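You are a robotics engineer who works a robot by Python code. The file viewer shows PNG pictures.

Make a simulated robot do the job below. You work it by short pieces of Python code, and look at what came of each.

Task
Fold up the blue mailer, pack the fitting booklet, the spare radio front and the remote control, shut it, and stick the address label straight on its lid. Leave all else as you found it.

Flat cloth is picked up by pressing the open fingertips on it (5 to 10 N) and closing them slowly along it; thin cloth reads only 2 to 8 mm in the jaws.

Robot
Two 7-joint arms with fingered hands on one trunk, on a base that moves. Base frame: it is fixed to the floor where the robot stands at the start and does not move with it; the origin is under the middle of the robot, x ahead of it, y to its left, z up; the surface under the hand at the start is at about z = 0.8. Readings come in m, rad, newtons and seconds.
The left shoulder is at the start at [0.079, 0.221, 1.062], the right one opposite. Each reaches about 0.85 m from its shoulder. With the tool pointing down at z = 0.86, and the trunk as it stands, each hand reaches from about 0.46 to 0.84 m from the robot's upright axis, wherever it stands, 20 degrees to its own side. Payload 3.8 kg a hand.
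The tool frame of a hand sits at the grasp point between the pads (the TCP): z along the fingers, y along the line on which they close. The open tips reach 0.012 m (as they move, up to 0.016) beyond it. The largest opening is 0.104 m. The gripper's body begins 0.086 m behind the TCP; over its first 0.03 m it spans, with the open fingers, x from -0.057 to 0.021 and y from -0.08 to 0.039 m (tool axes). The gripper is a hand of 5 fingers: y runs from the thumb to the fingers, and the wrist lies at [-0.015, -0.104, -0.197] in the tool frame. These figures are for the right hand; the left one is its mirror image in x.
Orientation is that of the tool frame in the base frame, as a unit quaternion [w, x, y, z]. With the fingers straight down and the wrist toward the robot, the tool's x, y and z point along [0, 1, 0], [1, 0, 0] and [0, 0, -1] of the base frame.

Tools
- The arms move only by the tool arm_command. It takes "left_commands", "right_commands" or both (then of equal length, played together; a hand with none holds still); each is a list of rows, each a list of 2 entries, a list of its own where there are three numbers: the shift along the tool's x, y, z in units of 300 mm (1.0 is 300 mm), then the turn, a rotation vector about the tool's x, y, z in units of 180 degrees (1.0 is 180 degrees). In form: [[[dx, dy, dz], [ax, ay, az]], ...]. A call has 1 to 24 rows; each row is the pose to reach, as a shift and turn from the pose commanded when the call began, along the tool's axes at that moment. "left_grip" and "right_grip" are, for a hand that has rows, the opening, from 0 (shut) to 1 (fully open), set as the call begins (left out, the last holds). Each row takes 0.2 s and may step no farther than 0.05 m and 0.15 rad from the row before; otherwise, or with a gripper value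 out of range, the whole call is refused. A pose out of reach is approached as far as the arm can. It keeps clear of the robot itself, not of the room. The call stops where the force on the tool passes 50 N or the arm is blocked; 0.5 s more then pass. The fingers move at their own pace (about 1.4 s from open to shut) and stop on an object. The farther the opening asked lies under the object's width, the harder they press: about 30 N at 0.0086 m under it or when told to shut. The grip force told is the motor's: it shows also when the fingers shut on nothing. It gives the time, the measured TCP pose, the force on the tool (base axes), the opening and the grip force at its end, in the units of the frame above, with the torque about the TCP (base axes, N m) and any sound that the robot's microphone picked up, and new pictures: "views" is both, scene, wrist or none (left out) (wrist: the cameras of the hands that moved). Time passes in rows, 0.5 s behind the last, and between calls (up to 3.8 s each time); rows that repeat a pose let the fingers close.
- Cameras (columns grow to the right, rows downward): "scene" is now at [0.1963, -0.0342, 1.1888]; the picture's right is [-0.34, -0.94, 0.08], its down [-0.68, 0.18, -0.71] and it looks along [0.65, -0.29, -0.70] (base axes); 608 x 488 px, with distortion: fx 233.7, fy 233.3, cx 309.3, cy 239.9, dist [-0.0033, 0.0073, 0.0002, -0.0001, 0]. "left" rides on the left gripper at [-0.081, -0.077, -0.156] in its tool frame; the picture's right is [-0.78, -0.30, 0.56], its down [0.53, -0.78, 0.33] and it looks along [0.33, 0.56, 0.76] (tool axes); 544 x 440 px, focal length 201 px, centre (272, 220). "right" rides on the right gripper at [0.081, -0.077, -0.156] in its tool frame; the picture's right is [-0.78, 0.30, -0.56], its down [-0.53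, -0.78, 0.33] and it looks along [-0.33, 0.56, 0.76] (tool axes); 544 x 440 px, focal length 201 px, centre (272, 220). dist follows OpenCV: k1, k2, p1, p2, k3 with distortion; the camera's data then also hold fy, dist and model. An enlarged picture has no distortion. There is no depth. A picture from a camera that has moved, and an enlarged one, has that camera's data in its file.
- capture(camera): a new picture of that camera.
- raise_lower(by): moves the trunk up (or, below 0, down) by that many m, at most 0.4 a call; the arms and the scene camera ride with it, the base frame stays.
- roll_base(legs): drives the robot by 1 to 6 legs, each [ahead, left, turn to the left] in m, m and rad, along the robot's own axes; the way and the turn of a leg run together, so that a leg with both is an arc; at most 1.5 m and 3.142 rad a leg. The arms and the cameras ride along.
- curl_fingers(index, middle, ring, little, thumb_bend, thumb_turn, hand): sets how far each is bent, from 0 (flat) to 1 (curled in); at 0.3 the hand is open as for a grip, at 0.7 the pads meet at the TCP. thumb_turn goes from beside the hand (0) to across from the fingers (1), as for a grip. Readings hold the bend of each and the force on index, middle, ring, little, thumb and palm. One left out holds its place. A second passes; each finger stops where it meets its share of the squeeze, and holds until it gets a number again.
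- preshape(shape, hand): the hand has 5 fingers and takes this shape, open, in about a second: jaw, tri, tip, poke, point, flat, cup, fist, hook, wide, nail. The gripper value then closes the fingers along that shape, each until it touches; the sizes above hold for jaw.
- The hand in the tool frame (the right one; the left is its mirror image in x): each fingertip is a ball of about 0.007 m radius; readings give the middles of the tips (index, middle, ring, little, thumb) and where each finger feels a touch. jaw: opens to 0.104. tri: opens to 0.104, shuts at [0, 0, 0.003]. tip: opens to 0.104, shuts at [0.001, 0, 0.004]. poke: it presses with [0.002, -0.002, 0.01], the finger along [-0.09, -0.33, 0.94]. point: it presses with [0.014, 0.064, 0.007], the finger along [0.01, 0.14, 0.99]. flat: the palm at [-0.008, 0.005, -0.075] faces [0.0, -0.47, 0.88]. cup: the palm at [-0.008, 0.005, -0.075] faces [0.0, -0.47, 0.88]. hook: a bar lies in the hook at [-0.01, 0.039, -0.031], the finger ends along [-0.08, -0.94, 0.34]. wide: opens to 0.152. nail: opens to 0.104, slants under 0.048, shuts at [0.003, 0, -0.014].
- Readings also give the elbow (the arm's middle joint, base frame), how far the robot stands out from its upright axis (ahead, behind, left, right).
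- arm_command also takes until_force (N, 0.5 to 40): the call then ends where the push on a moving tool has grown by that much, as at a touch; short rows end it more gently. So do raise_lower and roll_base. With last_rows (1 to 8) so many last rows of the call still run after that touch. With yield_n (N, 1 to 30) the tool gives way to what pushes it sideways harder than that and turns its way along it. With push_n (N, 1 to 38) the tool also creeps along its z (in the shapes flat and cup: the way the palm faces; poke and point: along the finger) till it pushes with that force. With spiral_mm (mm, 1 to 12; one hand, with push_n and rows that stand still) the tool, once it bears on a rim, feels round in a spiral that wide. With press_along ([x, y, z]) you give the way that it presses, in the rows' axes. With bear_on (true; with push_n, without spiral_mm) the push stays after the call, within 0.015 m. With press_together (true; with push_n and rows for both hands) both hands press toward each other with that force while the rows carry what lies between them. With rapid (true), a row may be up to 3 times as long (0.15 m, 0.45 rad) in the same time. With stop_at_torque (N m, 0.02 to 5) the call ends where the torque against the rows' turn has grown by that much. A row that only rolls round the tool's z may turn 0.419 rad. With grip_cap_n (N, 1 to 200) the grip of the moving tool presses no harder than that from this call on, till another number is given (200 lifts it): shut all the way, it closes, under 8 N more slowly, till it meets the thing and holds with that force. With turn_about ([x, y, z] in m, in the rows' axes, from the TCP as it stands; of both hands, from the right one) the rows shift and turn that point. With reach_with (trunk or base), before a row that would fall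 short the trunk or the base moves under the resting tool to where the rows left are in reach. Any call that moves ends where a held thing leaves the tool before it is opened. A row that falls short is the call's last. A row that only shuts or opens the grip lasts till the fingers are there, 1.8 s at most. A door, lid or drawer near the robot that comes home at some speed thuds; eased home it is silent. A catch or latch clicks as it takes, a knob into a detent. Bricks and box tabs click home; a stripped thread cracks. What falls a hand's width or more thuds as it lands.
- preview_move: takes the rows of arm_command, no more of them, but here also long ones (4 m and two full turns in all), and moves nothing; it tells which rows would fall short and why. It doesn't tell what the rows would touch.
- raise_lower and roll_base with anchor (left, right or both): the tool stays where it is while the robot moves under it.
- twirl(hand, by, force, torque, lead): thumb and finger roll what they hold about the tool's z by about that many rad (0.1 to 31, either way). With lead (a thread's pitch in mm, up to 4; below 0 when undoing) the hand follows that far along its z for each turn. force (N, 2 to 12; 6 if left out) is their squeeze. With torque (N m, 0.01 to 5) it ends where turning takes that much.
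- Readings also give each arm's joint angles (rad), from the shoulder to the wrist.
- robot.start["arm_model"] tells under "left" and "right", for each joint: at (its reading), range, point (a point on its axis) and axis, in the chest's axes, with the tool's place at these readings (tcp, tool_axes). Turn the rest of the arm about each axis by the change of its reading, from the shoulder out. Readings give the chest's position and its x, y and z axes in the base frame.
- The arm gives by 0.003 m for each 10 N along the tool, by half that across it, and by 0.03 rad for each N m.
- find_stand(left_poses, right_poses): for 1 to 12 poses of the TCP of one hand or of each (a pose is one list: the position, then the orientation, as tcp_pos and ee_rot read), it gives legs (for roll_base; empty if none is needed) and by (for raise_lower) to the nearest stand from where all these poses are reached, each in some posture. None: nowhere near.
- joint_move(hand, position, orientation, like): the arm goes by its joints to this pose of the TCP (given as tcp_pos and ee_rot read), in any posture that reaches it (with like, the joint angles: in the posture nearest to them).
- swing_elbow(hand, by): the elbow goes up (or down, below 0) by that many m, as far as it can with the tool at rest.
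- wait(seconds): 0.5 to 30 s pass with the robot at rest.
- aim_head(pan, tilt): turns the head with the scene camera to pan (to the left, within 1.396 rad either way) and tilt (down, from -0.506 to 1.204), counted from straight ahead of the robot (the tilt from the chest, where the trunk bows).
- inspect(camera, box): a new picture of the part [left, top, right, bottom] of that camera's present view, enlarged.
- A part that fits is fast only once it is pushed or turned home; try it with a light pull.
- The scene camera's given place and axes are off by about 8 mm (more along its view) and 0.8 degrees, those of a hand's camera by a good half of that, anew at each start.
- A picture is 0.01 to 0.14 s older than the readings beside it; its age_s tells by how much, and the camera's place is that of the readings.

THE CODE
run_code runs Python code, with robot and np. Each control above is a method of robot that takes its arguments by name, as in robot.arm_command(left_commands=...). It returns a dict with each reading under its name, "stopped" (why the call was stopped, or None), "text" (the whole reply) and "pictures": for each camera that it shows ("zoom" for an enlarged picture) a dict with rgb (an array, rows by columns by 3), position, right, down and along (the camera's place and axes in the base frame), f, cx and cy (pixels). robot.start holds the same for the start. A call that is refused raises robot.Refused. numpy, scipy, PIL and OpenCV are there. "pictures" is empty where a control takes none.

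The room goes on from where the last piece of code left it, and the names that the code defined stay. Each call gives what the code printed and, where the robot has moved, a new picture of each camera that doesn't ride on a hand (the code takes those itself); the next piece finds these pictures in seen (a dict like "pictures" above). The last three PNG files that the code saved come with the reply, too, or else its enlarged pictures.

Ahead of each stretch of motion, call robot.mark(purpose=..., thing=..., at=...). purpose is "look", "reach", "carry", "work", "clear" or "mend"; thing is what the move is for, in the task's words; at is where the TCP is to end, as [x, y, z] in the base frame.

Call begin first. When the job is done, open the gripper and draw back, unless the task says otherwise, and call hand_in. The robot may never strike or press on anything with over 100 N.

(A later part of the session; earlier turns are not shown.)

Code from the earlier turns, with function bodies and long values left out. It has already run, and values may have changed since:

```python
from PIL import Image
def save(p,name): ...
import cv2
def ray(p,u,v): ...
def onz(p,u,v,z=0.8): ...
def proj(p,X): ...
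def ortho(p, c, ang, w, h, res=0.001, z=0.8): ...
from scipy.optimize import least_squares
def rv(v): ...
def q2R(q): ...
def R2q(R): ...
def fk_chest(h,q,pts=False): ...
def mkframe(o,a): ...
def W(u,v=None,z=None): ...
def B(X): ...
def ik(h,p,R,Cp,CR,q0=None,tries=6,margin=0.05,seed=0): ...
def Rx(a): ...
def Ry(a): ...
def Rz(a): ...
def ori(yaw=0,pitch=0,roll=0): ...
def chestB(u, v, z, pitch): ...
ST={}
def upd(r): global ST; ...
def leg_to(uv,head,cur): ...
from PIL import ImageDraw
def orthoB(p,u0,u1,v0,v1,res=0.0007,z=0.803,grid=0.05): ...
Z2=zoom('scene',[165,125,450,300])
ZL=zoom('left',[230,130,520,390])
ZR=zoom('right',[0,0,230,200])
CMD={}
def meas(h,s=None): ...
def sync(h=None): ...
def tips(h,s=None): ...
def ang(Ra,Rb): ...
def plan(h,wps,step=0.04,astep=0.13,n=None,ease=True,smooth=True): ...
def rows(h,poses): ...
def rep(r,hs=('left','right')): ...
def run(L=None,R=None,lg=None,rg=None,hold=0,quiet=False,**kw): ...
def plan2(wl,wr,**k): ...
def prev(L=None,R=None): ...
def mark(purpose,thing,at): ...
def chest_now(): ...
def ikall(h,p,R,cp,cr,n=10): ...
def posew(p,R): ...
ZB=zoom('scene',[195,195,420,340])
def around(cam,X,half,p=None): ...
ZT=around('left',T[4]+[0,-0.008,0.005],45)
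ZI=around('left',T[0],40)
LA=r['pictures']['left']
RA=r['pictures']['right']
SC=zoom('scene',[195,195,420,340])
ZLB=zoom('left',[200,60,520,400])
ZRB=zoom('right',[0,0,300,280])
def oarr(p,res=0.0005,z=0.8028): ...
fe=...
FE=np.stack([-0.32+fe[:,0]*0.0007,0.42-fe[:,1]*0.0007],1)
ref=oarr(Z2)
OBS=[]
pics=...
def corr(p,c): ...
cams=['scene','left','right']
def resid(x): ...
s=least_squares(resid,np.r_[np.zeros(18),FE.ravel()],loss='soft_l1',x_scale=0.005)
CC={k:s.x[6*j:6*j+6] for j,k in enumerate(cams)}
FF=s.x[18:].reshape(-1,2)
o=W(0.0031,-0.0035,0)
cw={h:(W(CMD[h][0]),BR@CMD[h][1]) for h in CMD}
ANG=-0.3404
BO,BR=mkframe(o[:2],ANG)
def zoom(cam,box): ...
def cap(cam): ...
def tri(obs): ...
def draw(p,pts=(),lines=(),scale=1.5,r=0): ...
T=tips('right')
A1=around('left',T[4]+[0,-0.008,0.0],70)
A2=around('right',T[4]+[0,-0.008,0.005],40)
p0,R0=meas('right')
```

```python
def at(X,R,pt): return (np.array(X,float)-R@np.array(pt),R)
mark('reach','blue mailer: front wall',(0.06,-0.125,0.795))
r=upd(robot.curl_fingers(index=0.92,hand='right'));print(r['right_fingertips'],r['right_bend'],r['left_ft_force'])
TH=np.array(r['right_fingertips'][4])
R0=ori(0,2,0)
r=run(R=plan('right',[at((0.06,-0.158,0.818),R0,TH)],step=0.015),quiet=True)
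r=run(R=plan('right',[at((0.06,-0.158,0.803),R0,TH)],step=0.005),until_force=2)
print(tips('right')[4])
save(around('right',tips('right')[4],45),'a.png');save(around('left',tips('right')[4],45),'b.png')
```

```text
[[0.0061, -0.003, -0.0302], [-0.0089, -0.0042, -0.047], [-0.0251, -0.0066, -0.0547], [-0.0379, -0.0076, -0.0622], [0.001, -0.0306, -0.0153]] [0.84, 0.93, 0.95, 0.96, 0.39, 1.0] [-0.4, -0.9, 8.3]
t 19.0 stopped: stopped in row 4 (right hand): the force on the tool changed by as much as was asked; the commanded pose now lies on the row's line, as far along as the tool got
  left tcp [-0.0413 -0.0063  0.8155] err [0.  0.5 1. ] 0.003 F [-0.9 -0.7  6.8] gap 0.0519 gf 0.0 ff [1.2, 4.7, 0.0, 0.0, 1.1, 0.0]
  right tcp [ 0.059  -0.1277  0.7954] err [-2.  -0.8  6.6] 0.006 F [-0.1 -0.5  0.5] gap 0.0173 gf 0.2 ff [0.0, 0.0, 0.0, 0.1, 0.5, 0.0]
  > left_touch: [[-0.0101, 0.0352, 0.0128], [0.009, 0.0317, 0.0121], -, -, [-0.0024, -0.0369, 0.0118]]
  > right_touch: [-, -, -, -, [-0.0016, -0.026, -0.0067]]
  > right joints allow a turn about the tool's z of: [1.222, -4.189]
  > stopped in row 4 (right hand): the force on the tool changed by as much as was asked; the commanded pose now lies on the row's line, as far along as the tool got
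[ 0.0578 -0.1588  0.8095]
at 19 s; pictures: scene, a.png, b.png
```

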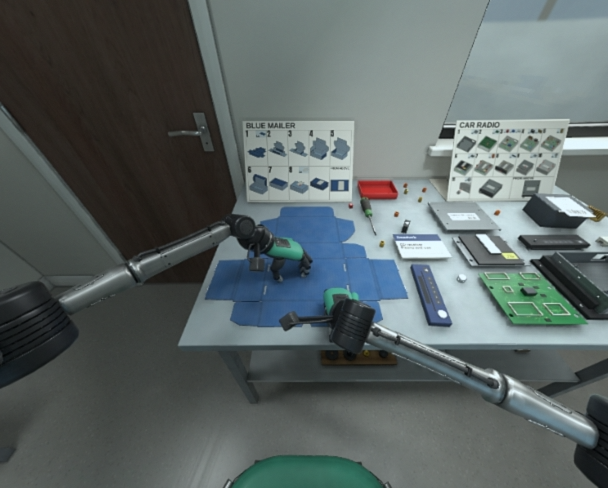

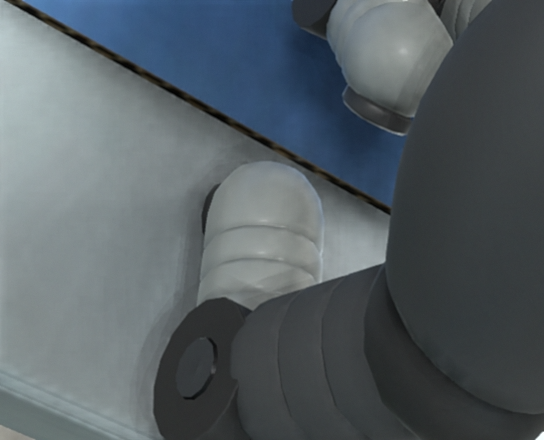

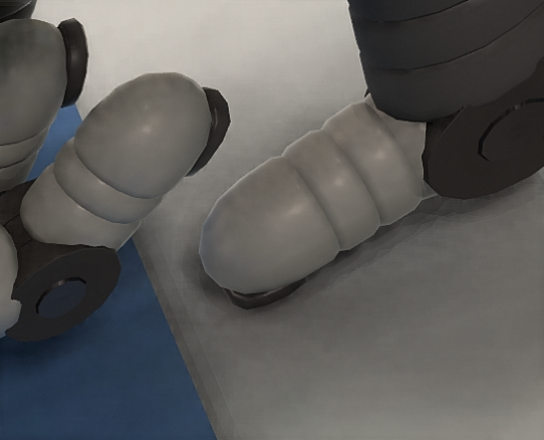

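```python
mark('work','blue mailer: fold the front wall up',(0.06,-0.111,0.795))
p,R=CMD['right']
r=run(R=plan('right',[(p+[0,0.016,0],R)],n=6,ease=False),push_n=2.5)
print(tips('right')[4])
save(around('right',tips('right')[4],45),'a.png');save(around('left',tips('right')[4],45),'b.png')
```

```text
t 20.5 stopped: None
  left tcp [-0.0435 -0.0048  0.8139] err [-2.2  2.  -0.6] 0.004 F [-1.3  1.5  7.9] gap 0.0525 gf 0.0 ff [0.6, 2.8, 0.0, 0.0, 4.0, 0.0]
  right tcp [ 0.0587 -0.1141  0.7958] err [-0.3 -2.4  0.4] 0.004 F [ 1.5 -5.7  3.9] gap 0.0181 gf 3.8 ff [0.0, 0.0, 0.1, 0.0, 7.6, 0.0]
  > left_touch: [[-0.0098, 0.036, 0.012], [0.0067, 0.0338, 0.012], -, -, [-0.0023, -0.038, 0.0125]]
  > right_touch: [-, -, -, -, [-0.0006, -0.0277, -0.0076]]
  > right joints allow a turn about the tool's z of: [1.222, -4.014]
[ 0.0577 -0.1467  0.809 ]
at 20 s; pictures: scene, a.png, b.png
```

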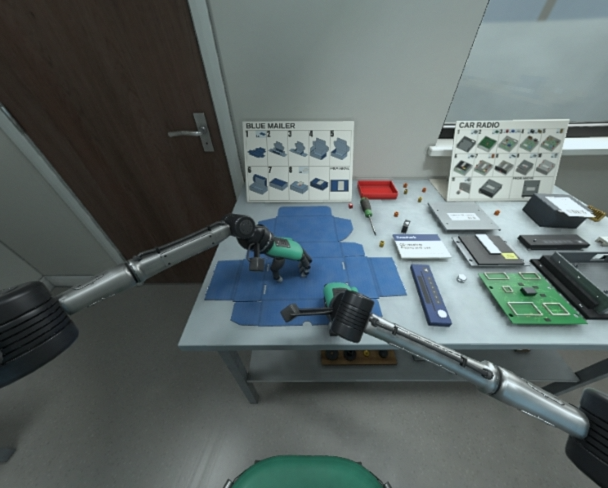

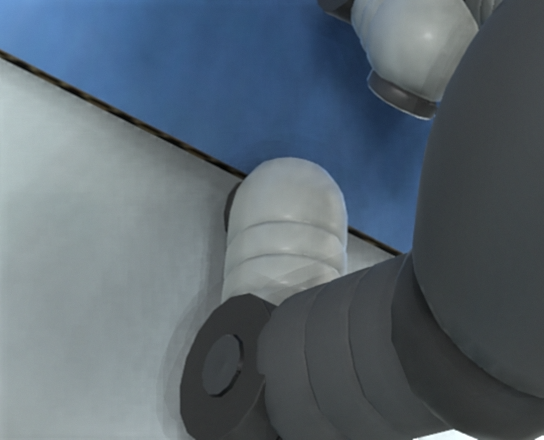

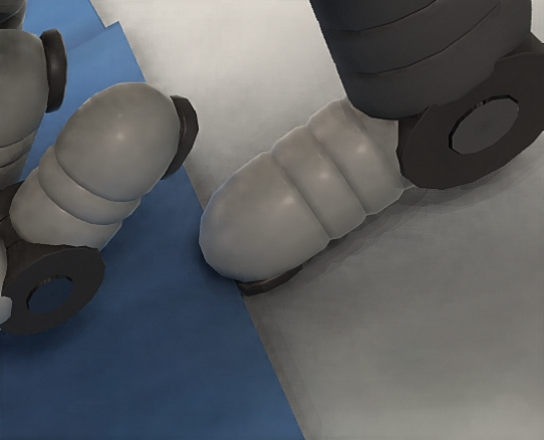

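```python
p,R=CMD['right']
arc=[(p+[0,0.07*(1-np.cos(a))+0.0005,0.07*np.sin(a)],R) for a in np.radians([2,5,9,13])]
r=run(R=arc)
print(tips('right')[4])
save(around('right',tips('right')[4],60),'a.png');save(around('left',tips('right')[4],70),'b.png')
```

```text
t 21.7 stopped: None
  left tcp [-0.0432 -0.0042  0.8142] err [-1.9  2.6 -0.3] 0.007 F [0.5 1.  9.3] gap 0.0527 gf 0.1 ff [0.1, 1.1, 0.0, 0.0, 8.4, 0.0]
  right tcp [ 0.0592 -0.1108  0.8098] err [ 0.4  0.9 -1.7] 0.004 F [-0.6  0.7 -0.5] gap 0.0177 gf 0.0 ff [0.0, 0.1, 0.0, 0.0, 0.0, 0.1]
  > left_touch: [-, [0.0086, 0.0324, 0.0118], -, -, [-0.0037, -0.0376, 0.0124]]
  > right joints allow a turn about the tool's z of: [1.222, -4.014]
[ 0.0579 -0.1423  0.824 ]
at 22 s; pictures: scene, a.png, b.png
```

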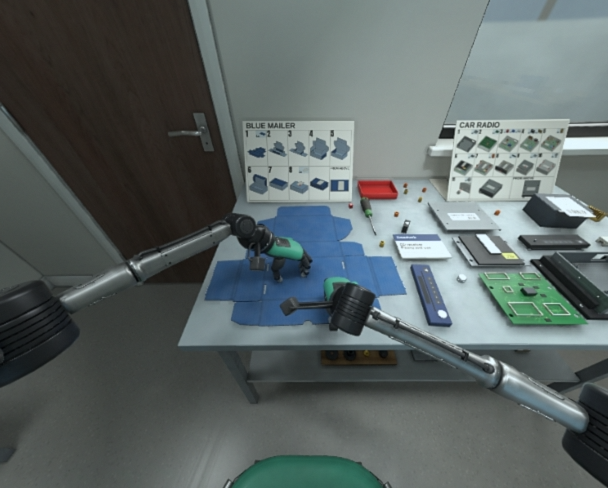

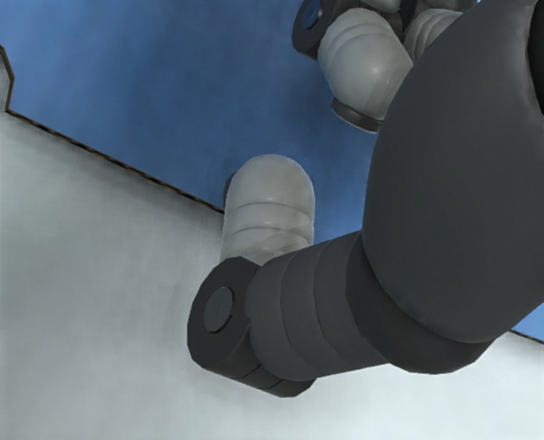

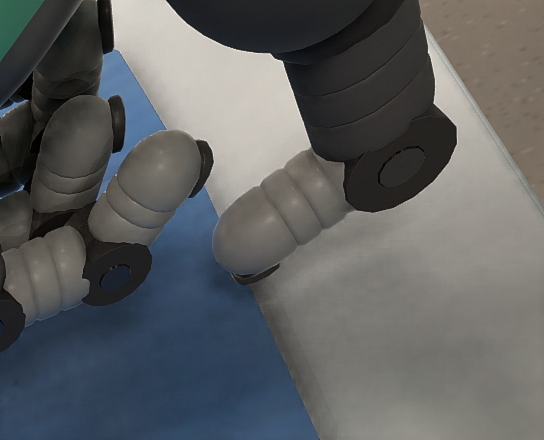

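```python
def oarr2(p,res=0.001,z=0.8028,ext=(-0.5,0.4,-0.4,0.42)):
    a=np.array(orthoB(p,*ext,res=res,z=z,grid=0)).astype(np.float32)
    return a
mark('work','blue mailer: draw the blank to the table corner',(-0.168,-0.144,0.814))
sync('left');p,R=CMD['left'];PL0=p.copy()
d=np.array([-0.125,-0.14,0]);d1=d/np.linalg.norm(d)*0.04
r=run(L=plan('left',[(p+d1,R)],n=5),push_n=5,bear_on=True)
orthoB(zoom('scene',[175,195,420,360]),-0.40,0.30,-0.28,0.40).save('a.png')
```

```text
t 23.2 stopped: None
  left tcp [-0.0687 -0.0358  0.8142] err [ 1.1 -1.8  0. ] 0.007 F [ 1.4 -0.9  5.9] gap 0.0521 gf 0.0 ff [0.4, 0.1, 0.0, 0.0, 4.9, 0.0]
  right tcp [ 0.0595 -0.1107  0.8095] err [ 0.7  1.  -2. ] 0.004 F [-0.6 -0.1  0.8] gap 0.0177 gf 0.1 ff [0.0, 0.0, 0.1, 0.0, 0.0, 0.0]
  > left_touch: [[-0.0092, 0.0347, 0.0117], -, -, -, [-0.0037, -0.038, 0.0117]]
  > left joints allow a turn about the tool's z of: [1.571, -2.443]
at 23 s; pictures: scene, a.png
```

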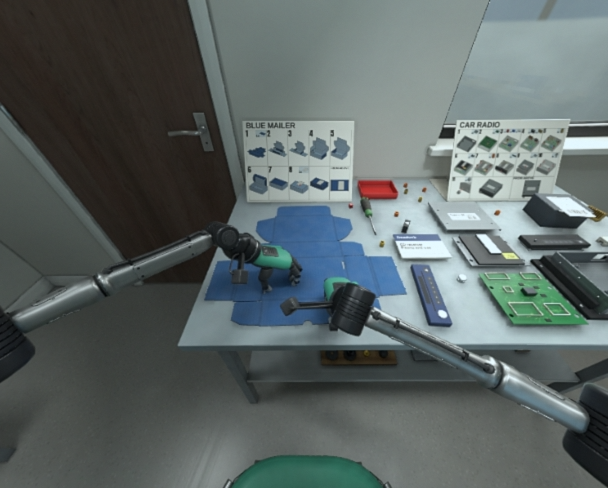

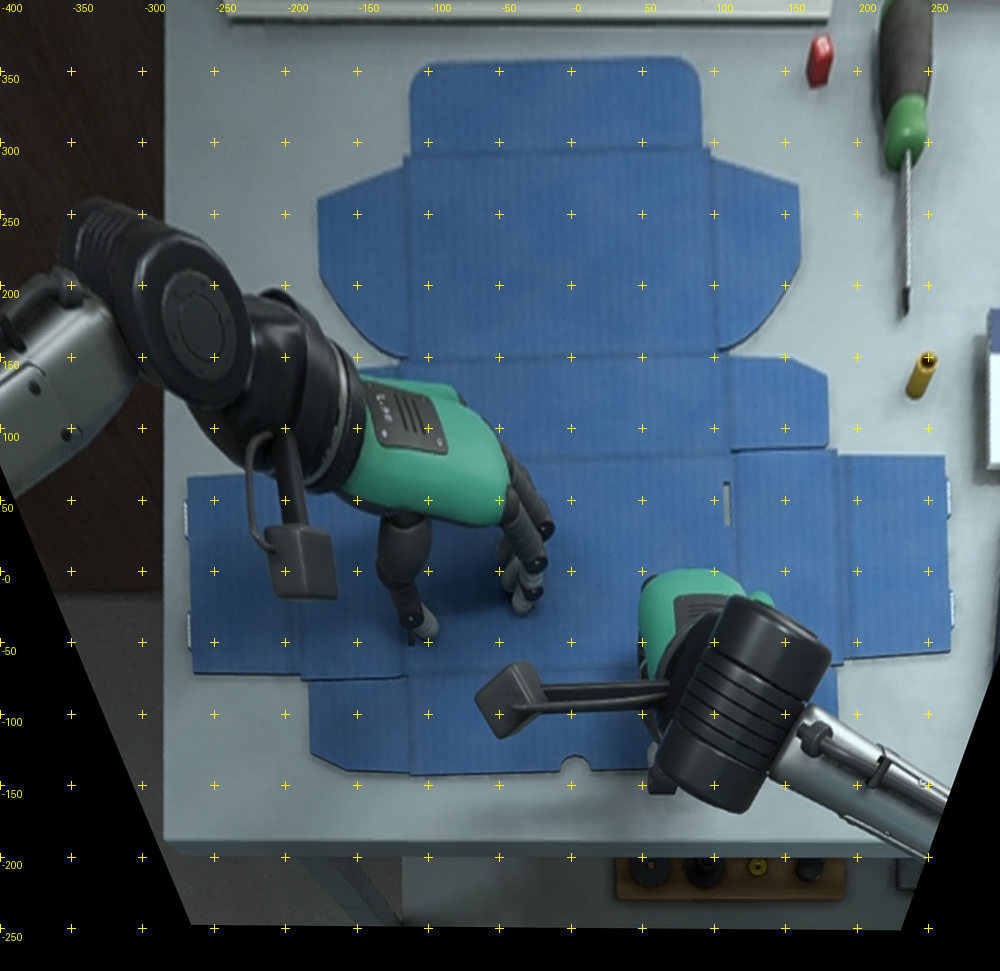

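```python
mark('mend','blue mailer: hold it with the pads',(-0.037,0.008,0.797))
p,R=CMD['left']
r=run(L=plan('left',[(p+[0.01,0.015,0.014],ori(-78))],n=2),quiet=True)
r=upd(robot.preshape(shape='wide',hand='left'));print(r['left_fingertips'],r['left_bend'])
r=run(L=plan('left',[((-0.037,0.008,0.815),ori(-88.5))],n=3),lg=0.9,quiet=True);print(r['left_fingertips'],r['left_bend'],r['left_finger_gap']);print(tips('left'))
save(around('right',tips('left')[1],70),'a.png');save(around('right',tips('left')[4],50),'b.png')
```

```text
[[-0.006, 0.0811, -0.0129], [0.0106, 0.0808, -0.0123], [0.0276, 0.0774, -0.0129], [0.0447, 0.0716, -0.0316], [0.0019, -0.0825, -0.0146]] [0.16, 0.17, 0.17, 0.09, 0.0, 1.0]
[[-0.0064, 0.0741, -0.0078], [0.0107, 0.0745, -0.0075], [0.0265, 0.0759, -0.0103], [0.043, 0.0707, -0.03], [0.0001, -0.0717, -0.006]] [0.21, 0.22, 0.19, 0.1, 0.0, 1.0] 0.1396
[[ 0.0377  0.0044  0.8206]
 [ 0.0376  0.0215  0.8202]
 [ 0.0386  0.0373  0.8229]
 [ 0.0331  0.0537  0.8426]
 [-0.1083  0.0069  0.8198]]
at 26 s; pictures: scene, a.png, b.png
```

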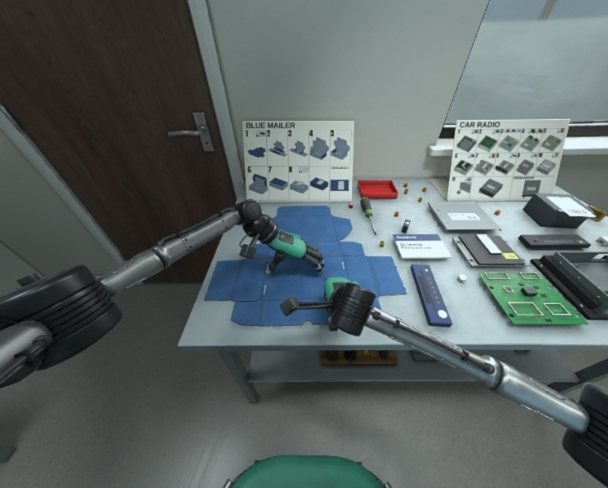

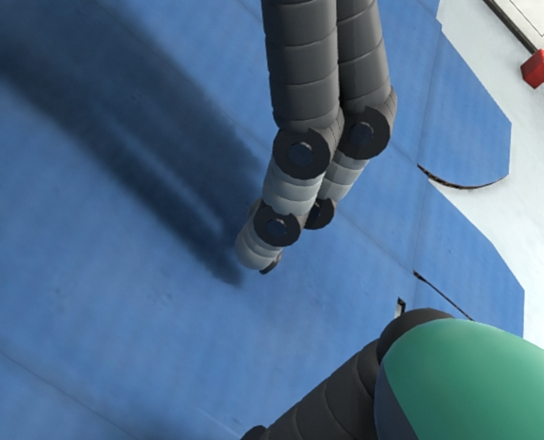

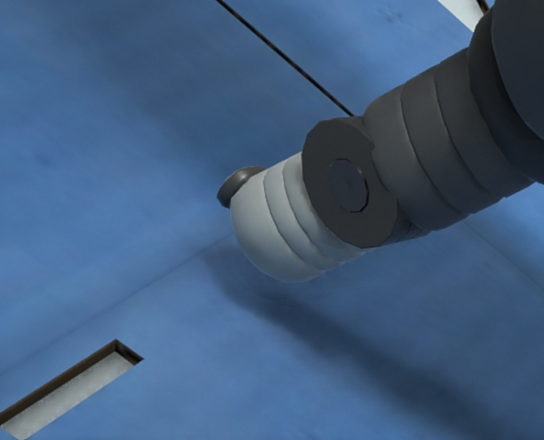

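```python
p,R=CMD['left']
r=run(L=plan('left',[(p+[0,0,-0.0095],R)],n=2),quiet=True)
r=run(L=[CMD['left']]*4,push_n=6,bear_on=True)
print(r['left_fingertips']);print(tips('left'))
```

```text
t 28.1 stopped: None
  left tcp [-0.037   0.0095  0.8034] err [-0.   1.5 -2.1] 0.009 F [-0.6 -0.3  4.3] gap 0.1373 gf 0.0 ff [0.0, 4.3, 0.0, 0.0, 0.9, 0.1]
  right tcp [ 0.0591 -0.111   0.8096] err [ 0.4  0.8 -1.9] 0.004 F [-0.6  0.6  0.8] gap 0.0177 gf 0.1 ff [0.0, 0.0, 0.1, 0.1, 0.1, 0.1]
  > left_touch: [-, [0.0071, 0.0788, 0.0002], -, -, [-0.0002, -0.0759, -0.0007]]
  > left joints allow a turn about the tool's z of: [0.349, -3.142]
[[-0.0064, 0.0741, -0.0078], [0.0108, 0.076, -0.0071], [0.0265, 0.0759, -0.0103], [0.043, 0.0707, -0.03], [-0.0008, -0.0754, -0.0082]]
[[ 0.0372  0.0047  0.8116]
 [ 0.0387  0.0219  0.811 ]
 [ 0.0383  0.0376  0.8142]
 [ 0.0326  0.0539  0.834 ]
 [-0.1124  0.0071  0.8112]]
at 28 s; pictures: scene
```

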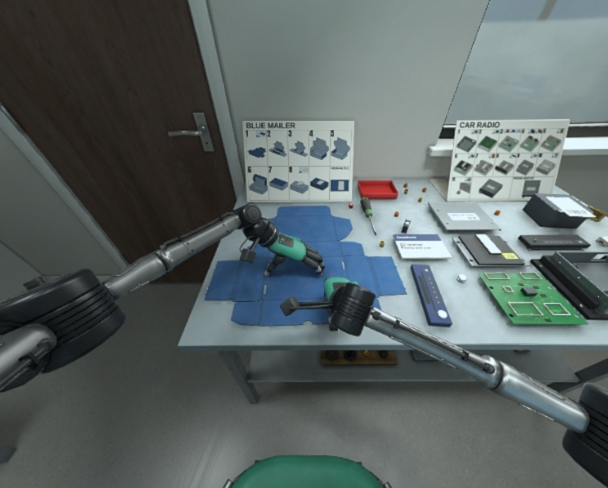

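```python
p,R=CMD['left']
r=run(L=[(p+[0,0,-0.002],R),(p+[0,0,-0.004],R)]+[(p+[0,0,-0.005],R)]*3,lg=1.0,push_n=6,bear_on=True)
print(r['left_fingertips']);print(tips('left'))
```

```text
t 29.6 stopped: None
  left tcp [-0.0362  0.0088  0.7938] err [ 0.8 -0.8 -4.6] 0.003 F [-0.6 -1.1  6. ] gap 0.1518 gf 0.0 ff [0.1, 4.8, 0.1, 0.1, 1.1, 0.1]
  right tcp [ 0.0591 -0.111   0.8101] err [ 0.4  0.8 -1.4] 0.004 F [ 0.8 -0.  -0.5] gap 0.0177 gf 0.1 ff [0.1, 0.0, 0.0, 0.0, 0.1, 0.0]
  > left_touch: [-, [0.0075, 0.089, -0.0077], -, -, [0.0004, -0.0836, -0.0088]]
  > left joints allow a turn about the tool's z of: [0.349, -3.142]
[[-0.0061, 0.0822, -0.0146], [0.0106, 0.0852, -0.0159], [0.0279, 0.0832, -0.0171], [0.046, 0.0778, -0.0384], [0.0, -0.0835, -0.0161]]
[[ 0.046   0.0041  0.8089]
 [ 0.0487  0.0209  0.8104]
 [ 0.0463  0.0381  0.8117]
 [ 0.0404  0.0559  0.8331]
 [-0.1198  0.0071  0.8093]]
at 30 s; pictures: scene
```

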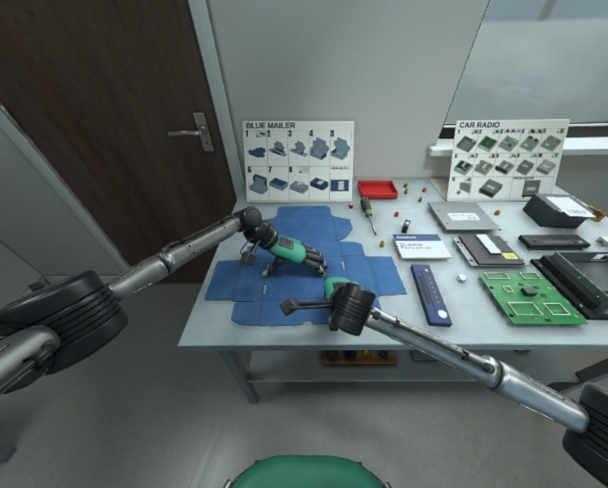

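```python
p,R=CMD['left']
r=run(L=plan('left',[(p+[-0.004,0,0.016],R)],n=1),quiet=True)
r=upd(robot.curl_fingers(index=0.13,middle=0.13,ring=0.13,hand='left'));print(r['left_fingertips'],r['left_bend'],r['left_finger forces']);print(tips('left'))
save(around('right',tips('left')[1],70),'a.png')
```

```text
[[-0.0083, 0.0821, -0.0098], [0.0102, 0.0841, -0.0031], [0.0291, 0.0827, -0.0098], [0.046, 0.0778, -0.0384], [-0.0001, -0.0833, -0.0145]] [0.13, 0.15, 0.13, 0.0, 0.0, 1.0] [0.0, 0.4, 0.0, 0.1, 0.0, 0.0]
[[ 0.0408  0.0012  0.8175]
 [ 0.0424  0.0198  0.8108]
 [ 0.0407  0.0386  0.8176]
 [ 0.0356  0.0553  0.8463]
 [-0.1247  0.0062  0.8226]]
at 32 s; pictures: scene, a.png
```

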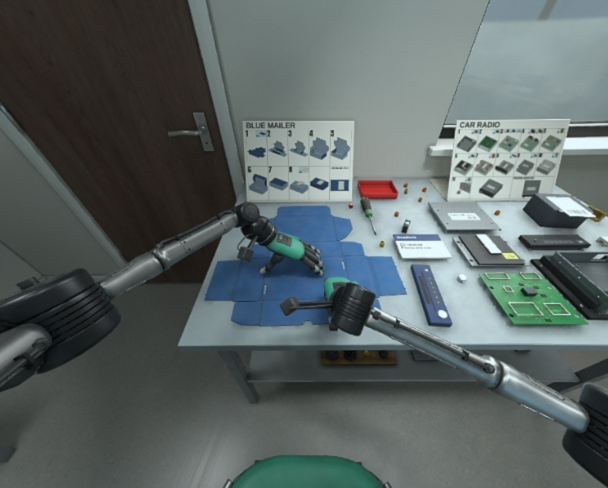

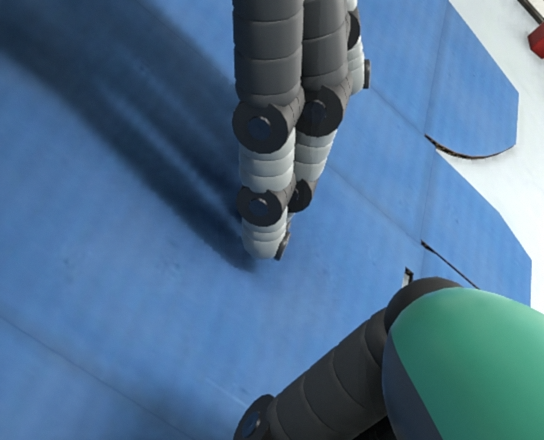

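```python
mid=np.array(ST['left_fingertips'][1]);X=tips('left')[1]
r=run(L=plan('left',[at(X+[0.002,0,-0.001],ori(-88.5,4.5,0),mid)],n=2),quiet=True)
r=run(L=[CMD['left']]*4,push_n=6,bear_on=True)
print(r['left_fingertips']);print(tips('left'))
```

```text
t 33.4 stopped: None
  left tcp [-0.0413  0.0065  0.799 ] err [-2.4 -0.8 -1.1] 0.015 F [0.6 0.  5.7] gap 0.1516 gf 2.5 ff [0.1, 0.7, 0.0, 0.0, 4.5, 0.0]
  right tcp [ 0.0594 -0.111   0.8101] err [ 0.7  0.8 -1.4] 0.004 F [0.4 0.7 0.8] gap 0.0177 gf 0.0 ff [0.0, 0.1, 0.0, 0.0, 0.0, 0.1]
  > left_touch: [-, [0.0107, 0.0862, 0.0011], -, -, [0.0007, -0.0848, -0.0096]]
  > left joints allow a turn about the tool's z of: [0.349, -3.142]
[[-0.0083, 0.0821, -0.0098], [0.0108, 0.0882, -0.0045], [0.0291, 0.0827, -0.0098], [0.046, 0.0778, -0.0384], [-0.0001, -0.0838, -0.016]]
[[ 0.0402  0.0008  0.8141]
 [ 0.0461  0.0201  0.8092]
 [ 0.0397  0.0382  0.8141]
 [ 0.0324  0.0549  0.8424]
 [-0.1259  0.0038  0.8095]]
at 33 s; pictures: scene
```

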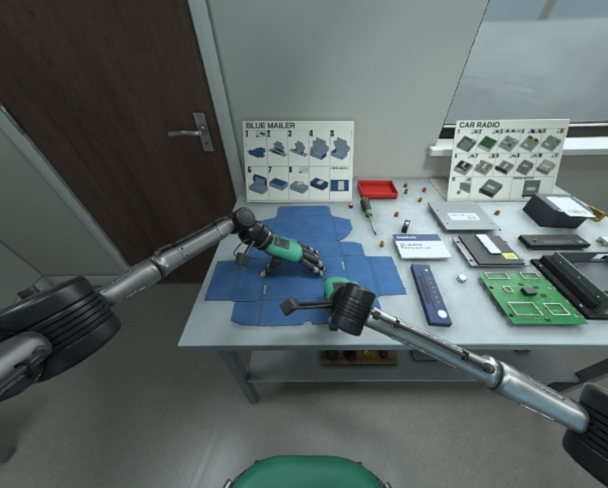

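```python
mark('work','blue mailer: draw the blank to the table corner',(-0.162,-0.139,0.8))
p,R=CMD['left'];PL0=p.copy()
d=np.array([-0.121,-0.146,0])
r=run(L=plan('left',[(p+d*0.1+[0,0,-0.001],ori(-88.5,3,0)),(p+d*0.5+[0,0,-0.001],ori(-89.3,3,0))],n=8),push_n=6,bear_on=True)
print(tips('left'))
orthoB(zoom('scene',[150,195,420,400]),-0.42,0.28,-0.30,0.40).save('a.png')
```

```text
t 35.5 stopped: None
  left tcp [-0.0986 -0.0635  0.7978] err [ 3.2  2.9 -0.2] 0.013 F [2.1 1.8 7.5] gap 0.1515 gf 3.6 ff [0.1, 4.6, 0.1, 0.0, 3.0, 0.0]
  right tcp [ 0.0595 -0.1108  0.81  ] err [ 0.8  0.9 -1.5] 0.004 F [-0.5 -0.9  0. ] gap 0.0177 gf 0.0 ff [0.1, 0.0, 0.0, 0.1, 0.0, 0.1]
  > left_touch: [-, [0.0094, 0.0874, 0.0012], -, -, [0.0009, -0.0843, -0.0102]]
  > left joints allow a turn about the tool's z of: [2.094, -2.793]
[[-0.0172 -0.0706  0.8128]
 [-0.0124 -0.0536  0.8075]
 [-0.0171 -0.0332  0.813 ]
 [-0.0241 -0.0165  0.8412]
 [-0.1835 -0.0643  0.8082]]
at 36 s; pictures: scene, a.png
```

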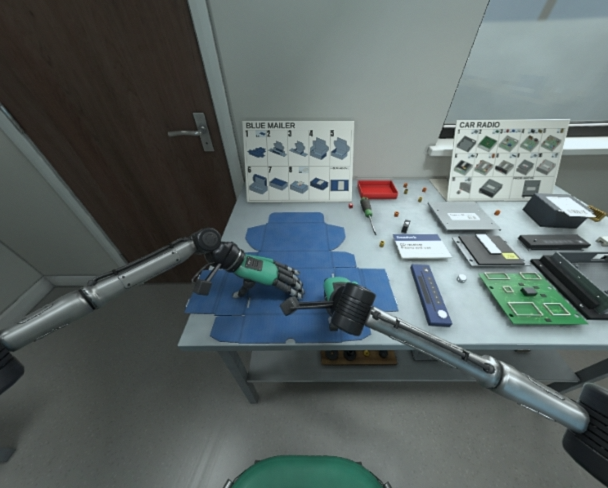

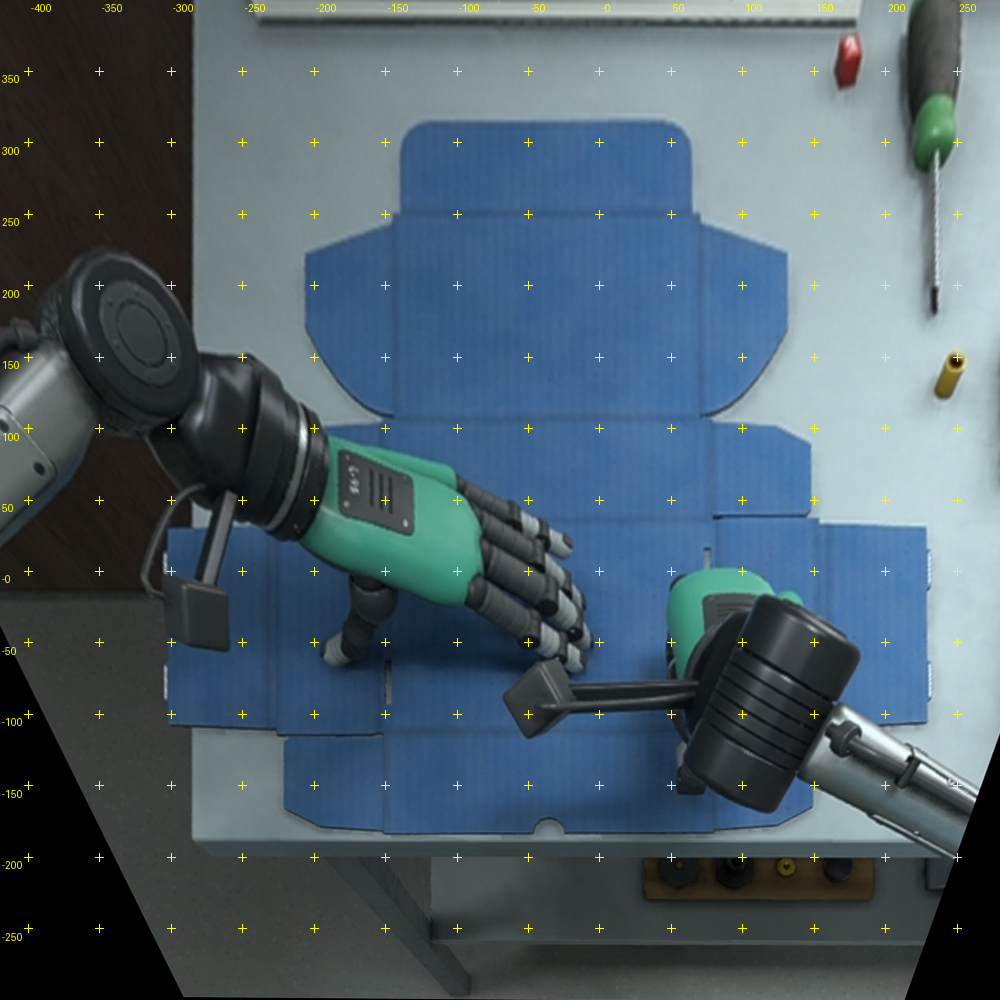

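```python
p,R=CMD['left']
mark('work','blue mailer: draw its front wall over the table edge',p+[0,-0.045,0])
r=run(L=plan('left',[(p+[0,-0.045,-0.001],R)],n=3,ease=False),push_n=10,bear_on=True)
print(tips('left'))
ZC=zoom('scene',[150,195,420,400])
orthoB(ZC,-0.42,0.28,-0.30,0.40).save('a.png')
```

```text
t 36.6 stopped: None
  left tcp [-0.1009 -0.1092  0.7958] err [-2.4 -0.7 -1. ] 0.008 F [-0.5  3.3  8.4] gap 0.1517 gf 3.5 ff [0.1, 1.7, 0.0, 0.0, 5.7, 0.0]
  right tcp [ 0.0594 -0.1108  0.8099] err [ 0.6  1.  -1.6] 0.004 F [ 0.4 -0.8 -0.5] gap 0.0177 gf 0.0 ff [0.0, 0.0, 0.0, 0.0, 0.0, 0.1]
  > left_touch: [-, [0.0135, 0.0873, -0.0007], -, -, [0.0033, -0.0836, -0.0111]]
  > left joints allow a turn about the tool's z of: [2.443, -2.618]
[[-0.0194 -0.1165  0.8102]
 [-0.0131 -0.095   0.8079]
 [-0.0193 -0.0791  0.8103]
 [-0.026  -0.0623  0.8386]
 [-0.1853 -0.107   0.8068]]
at 37 s; pictures: scene, a.png
```

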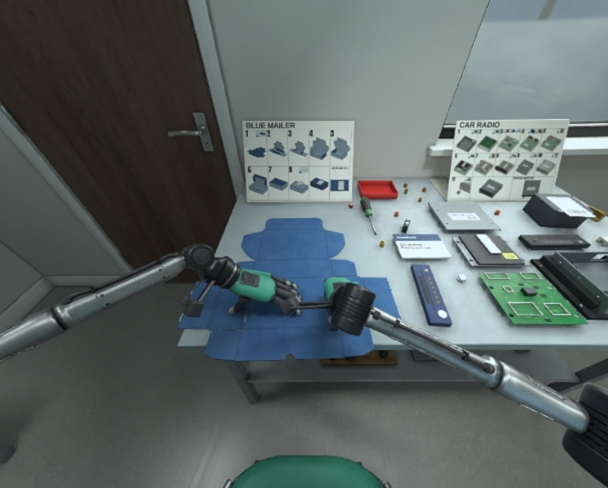

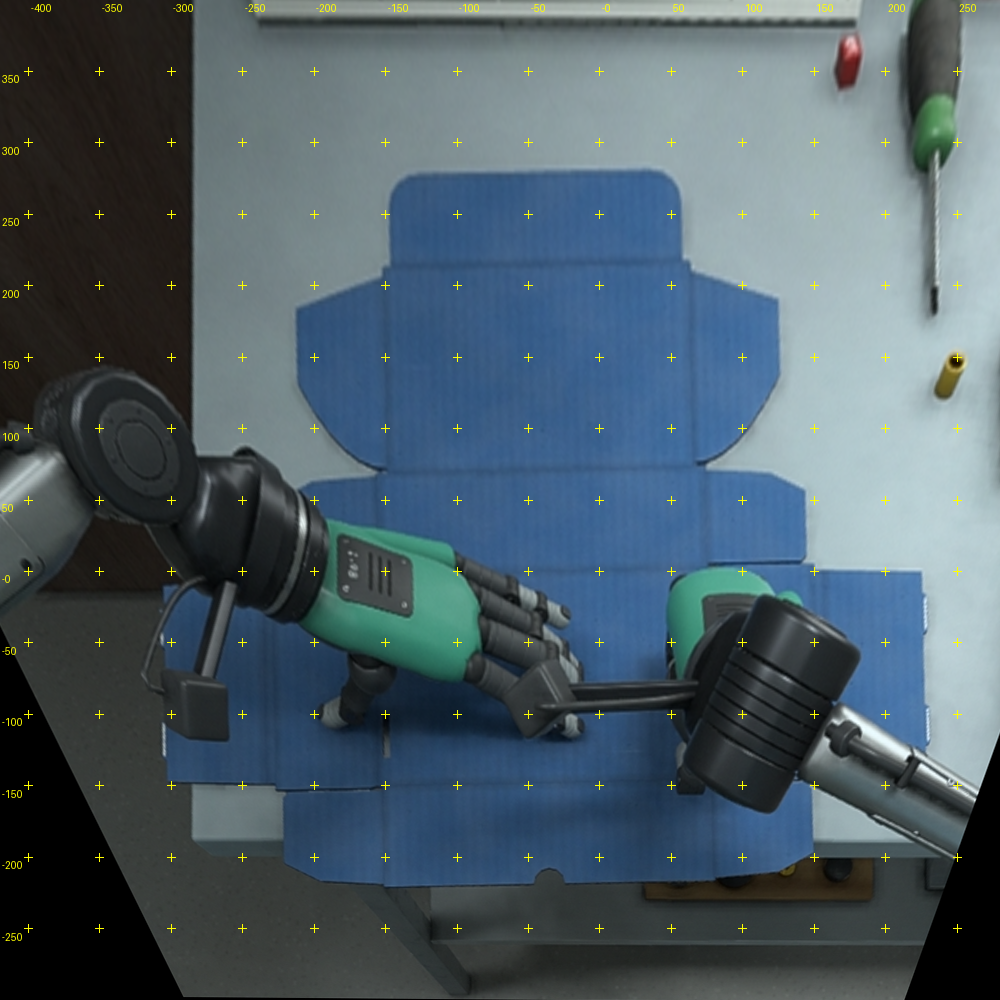

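```python
TO,TR=BO.copy(),BR.copy();TANG=ANG     # fixed table frame
def T2B(p): return B(TO+TR@np.array(p,float))
def B2T(p): return TR.T@(W(p)-TO)
REF=oarr(corr(Z2,CC['scene']));FB=np.array([[f[0]-0.0031,f[1]+0.0035] for f in FF])@np.array([[np.cos(.0096),-np.sin(.0096)],[np.sin(.0096),np.cos(.0096)]])
def setframe(du,dv,dth):
    global BO,BR,ANG
    o=W(du,dv,0);cw={h:(W(CMD[h][0]),BR@CMD[h][1]) for h in CMD}
    ANG=ANG+dth;BO,BR=mkframe(o[:2],ANG)
    for h in cw: CMD[h]=(B(cw[h][0]),BR.T@cw[h][1])
    print('box in table frame',B2T((0,0,0))[:2],np.degrees(ANG-TANG))
def fit2(A,Bq):
    A=np.array(A,float);Bq=np.array(Bq,float);a=A-A.mean(0);b=Bq-Bq.mean(0)
    th=np.arctan2((a[:,0]*b[:,1]-a[:,1]*b[:,0]).sum(),(a*b).sum());M=np.array([[np.cos(th),-np.sin(th)],[np.sin(th),np.cos(th)]])
    t=Bq.mean(0)-M@A.mean(0);return t,th,np.linalg.norm(A@M.T+t-Bq,axis=1)
def register(ps,idx=None,apply=True):
    A=[];Bq=[];I=[]
    for p in ps:
        o=oarr(p)
        for i in (idx if idx is not None else range(len(FB))):
            u,v=FB[i];x,y=int(round((u+0.32)/0.0005)),int(round((0.42-v)/0.0005));hs=40 if i<4 else 28;S=30
            t=REF[y-hs:y+hs+1,x-hs:x+hs+1];s=o[y-hs-S:y+hs+S+1,x-hs-S:x+hs+S+1]
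            if s.shape!=(2*(hs+S)+1,)*2: continue
            _,mx,_,loc=cv2.minMaxLoc(cv2.matchTemplate(s,t,cv2.TM_CCOEFF_NORMED))
            if mx>(0.75 if i<4 else 0.93) and 0<loc[0]<2*S and 0<loc[1]<2*S:
                A.append([u,v]);Bq.append([u+(loc[0]-S)*0.0005,v-(loc[1]-S)*0.0005]);I.append(i)
    A=np.array(A);Bq=np.array(Bq);k=np.ones(len(A),bool)
    while True:
        t,th,e=fit2(A[k],Bq[k])
        if e.max()<0.002 or k.sum()<=2:break
        k[np.where(k)[0][e.argmax()]]=False
    print('used',np.array(I)[k].tolist(),'of',len(I),'t',t,'th',np.degrees(th),'res',e.max())
    if apply:setframe(t[0],t[1],th)
setframe(-0.038,-0.073,np.radians(1.2));register([ZC])
print(tips('left'));print(tips('right'));print(T2B((0,-0.189,0)),T2B((-0.285,0,0)))
TH=np.array([0.001,-0.0306,-0.0153])
def frontarc(th,r=0.058,off=0.0095,u=0.085):
    a=np.radians(th);d=np.array([0,-np.cos(a),np.sin(a)]);n=np.array([0,np.sin(a),np.cos(a)])
    return np.array([u,-0.074,0.8014])+r*d-off*n
R0=ori(0,5,0)
w1=[at((0.088,-0.135,0.828),R0,TH),at((0.085,-0.162,0.818),R0,TH),at((0.085,-0.163,0.795),R0,TH),at((0.085,-0.152,0.788),R0,TH),at(frontarc(-2),R0,TH)]
P1=plan('right',w1,step=0.02)
P2=[at(frontarc(a),R0,TH) for a in (6,16,28,40,52,64,76,88,98,104)]
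print(len(P1));prev(R=P1+P2)
```

```text
box in table frame [-0.038 -0.073] 1.1999999999999984
used [4, 5, 8, 9, 10, 11, 12, 13, 14, 15, 16, 17, 20, 21, 23, 24, 25, 26] of 20 t [-0.0008 -0.0001] th 0.05812965233254078 res 0.001355025254893506
box in table frame [-0.0388 -0.0732] 1.2581296523325392
[[ 0.0185 -0.0437  0.8102]
 [ 0.0253 -0.0224  0.8079]
 [ 0.0194 -0.0063  0.8103]
 [ 0.013   0.0106  0.8386]
 [-0.1472 -0.0306  0.8068]]
[[ 0.092  -0.0562  0.8522]
 [ 0.106  -0.046   0.8567]
 [ 0.1221 -0.0491  0.8644]
 [ 0.1349 -0.0507  0.8718]
 [ 0.0954 -0.0712  0.8241]]
[ 0.0363 -0.1167  0.    ] [-0.2445  0.0786  0.    ]
9
every row is in reach
right fingertips at the last pose, as now bent (base frame): [[0.553, 0.298, 0.888], [0.558, 0.281, 0.893], [0.55, 0.267, 0.9], [0.545, 0.256, 0.907], [0.539, 0.298, 0.858]]
at 37 s; pictures: scene
```

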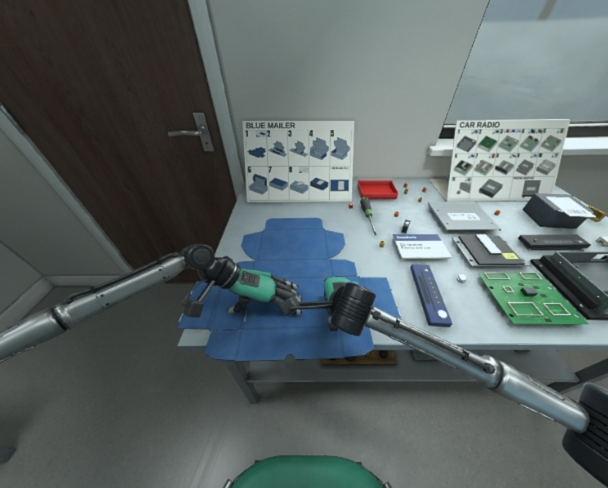

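```python
w1=[at((0.088,-0.135,0.826),ori(0,20),TH),at((0.085,-0.162,0.815),ori(0,30),TH),at((0.085,-0.163,0.796),ori(0,35),TH),at((0.085,-0.152,0.789),ori(0,35),TH),at(frontarc(-2),ori(0,35),TH)]
P1=plan('right',w1,step=0.02)
mark('reach','blue mailer: front wall',P1[-1][0])
r=run(R=P1)
print(tips('right')[[0,4]])
save(around('right',tips('right')[4],70),'a.png')
```

```text
t 38.7 stopped: None
  left tcp [-0.0615 -0.0343  0.7977] err [1.4 0.3 1.9] 0.009 F [ 0.4  3.5 10.4] gap 0.1519 gf 5.3 ff [0.1, 5.1, 0.0, 0.0, 5.2, 0.1]
  right tcp [ 0.0857 -0.095   0.7931] err [-0.3  2.8 -1.8] 0.005 F [0.2 0.6 0.6] gap 0.0177 gf 0.1 ff [0.1, 0.0, 0.1, 0.1, 0.0, 0.1]
  > left_touch: [-, [0.0083, 0.0873, 0.0005], -, -, [0.002, -0.0859, -0.0102]]
  > right joints allow a turn about the tool's z of: [1.92, -2.269]
[[ 0.0808 -0.132   0.8194]
 [ 0.0846 -0.1291  0.7878]]
at 39 s; pictures: scene, a.png
```

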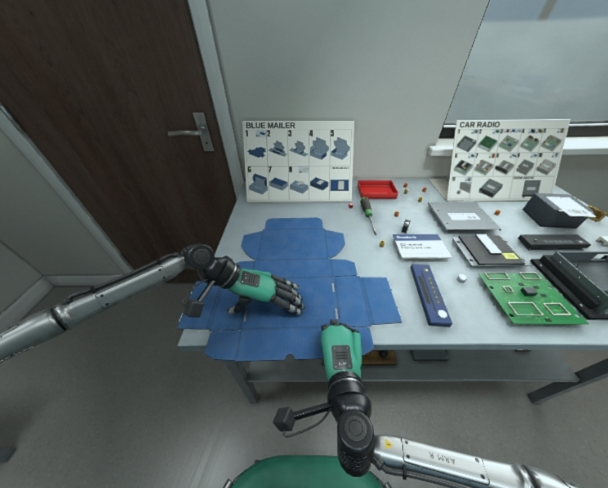

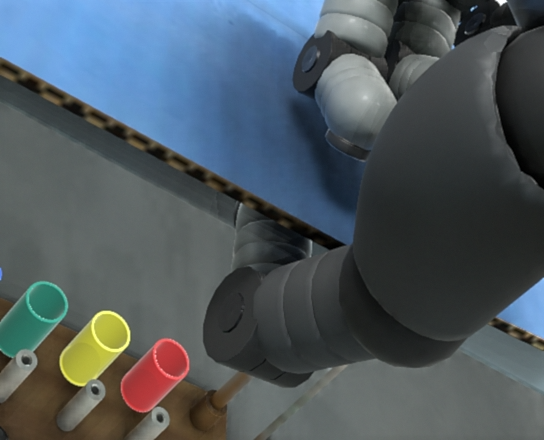

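```python
P2=[at(frontarc(a),ori(0,np.interp(a,[0,105],[35,5])),TH) for a in (6,16,28,40,52,64,76,88,98,105)]
mark('work','blue mailer: fold the front wall up',P2[-1][0])
r=run(R=P2,hold=1)
print(tips('right')[[0,4]])
save(cap('left'),'a.png');save(cap('right'),'b.png');save(zoom('scene',[170,220,420,400]),'c.png')
```

```text
t 41.3 stopped: None
  left tcp [-0.0627 -0.0347  0.7972] err [ 0.2 -0.   1.4] 0.007 F [0.3 2.1 9.4] gap 0.1519 gf 4.7 ff [0.1, 2.9, 0.0, 0.0, 6.4, 0.1]
  right tcp [ 0.0871 -0.0347  0.846 ] err [ 1.1  1.6 -1.3] 0.005 F [ 2.1 -1.8 -2. ] gap 0.0187 gf 1.4 ff [0.1, 0.1, 0.0, 0.0, 2.9, 0.1]
  > left_touch: [-, [0.0087, 0.0894, -0.0011], -, -, [0.0015, -0.085, -0.0106]]
  > right_touch: [-, -, -, -, [0.0017, -0.0257, -0.016]]
  > right joints allow a turn about the tool's z of: [0.873, -4.189]
[[ 0.0824 -0.0536  0.8874]
 [ 0.0864 -0.0678  0.8569]]
at 41 s; pictures: scene, a.png, b.png, c.png
```

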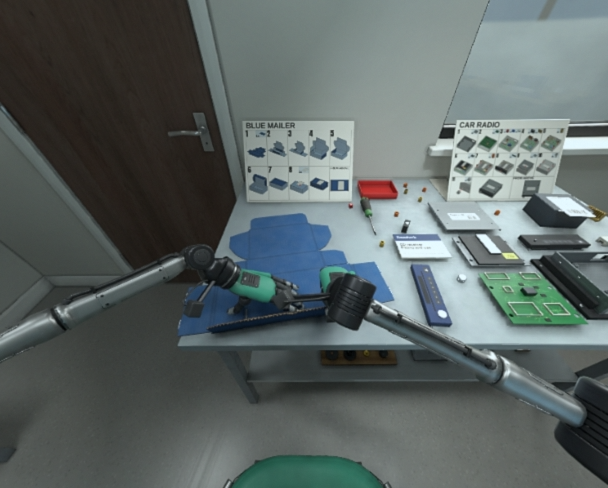

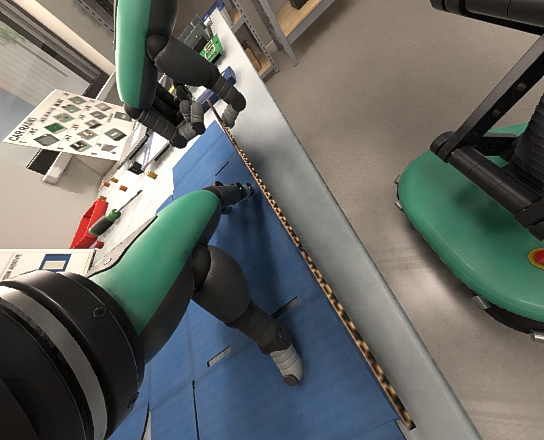

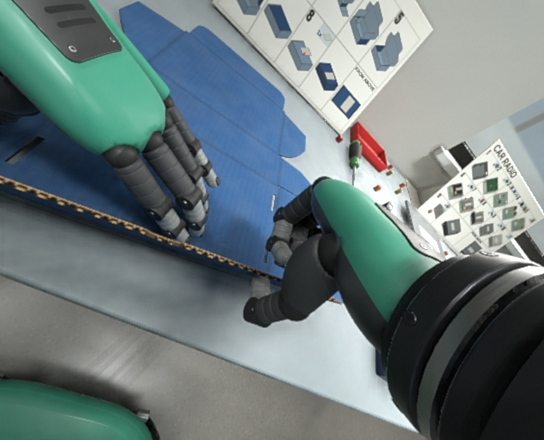

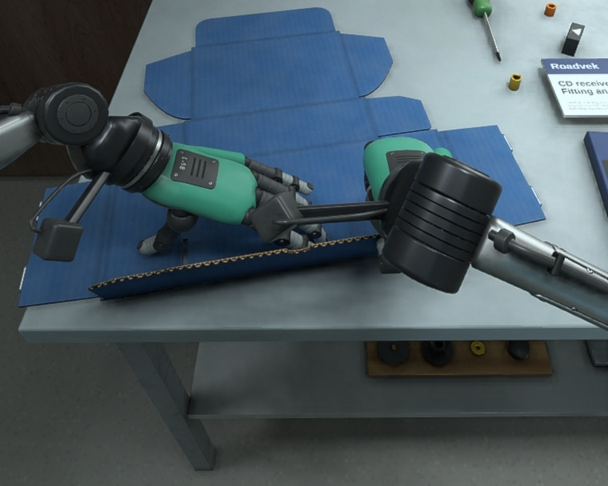

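```python
ZC=zoom('scene',[150,195,420,400])
orthoB(ZC,-0.35,0.35,-0.25,0.45).save('a.png')
```

```text
at 41 s; pictures: a.png
```

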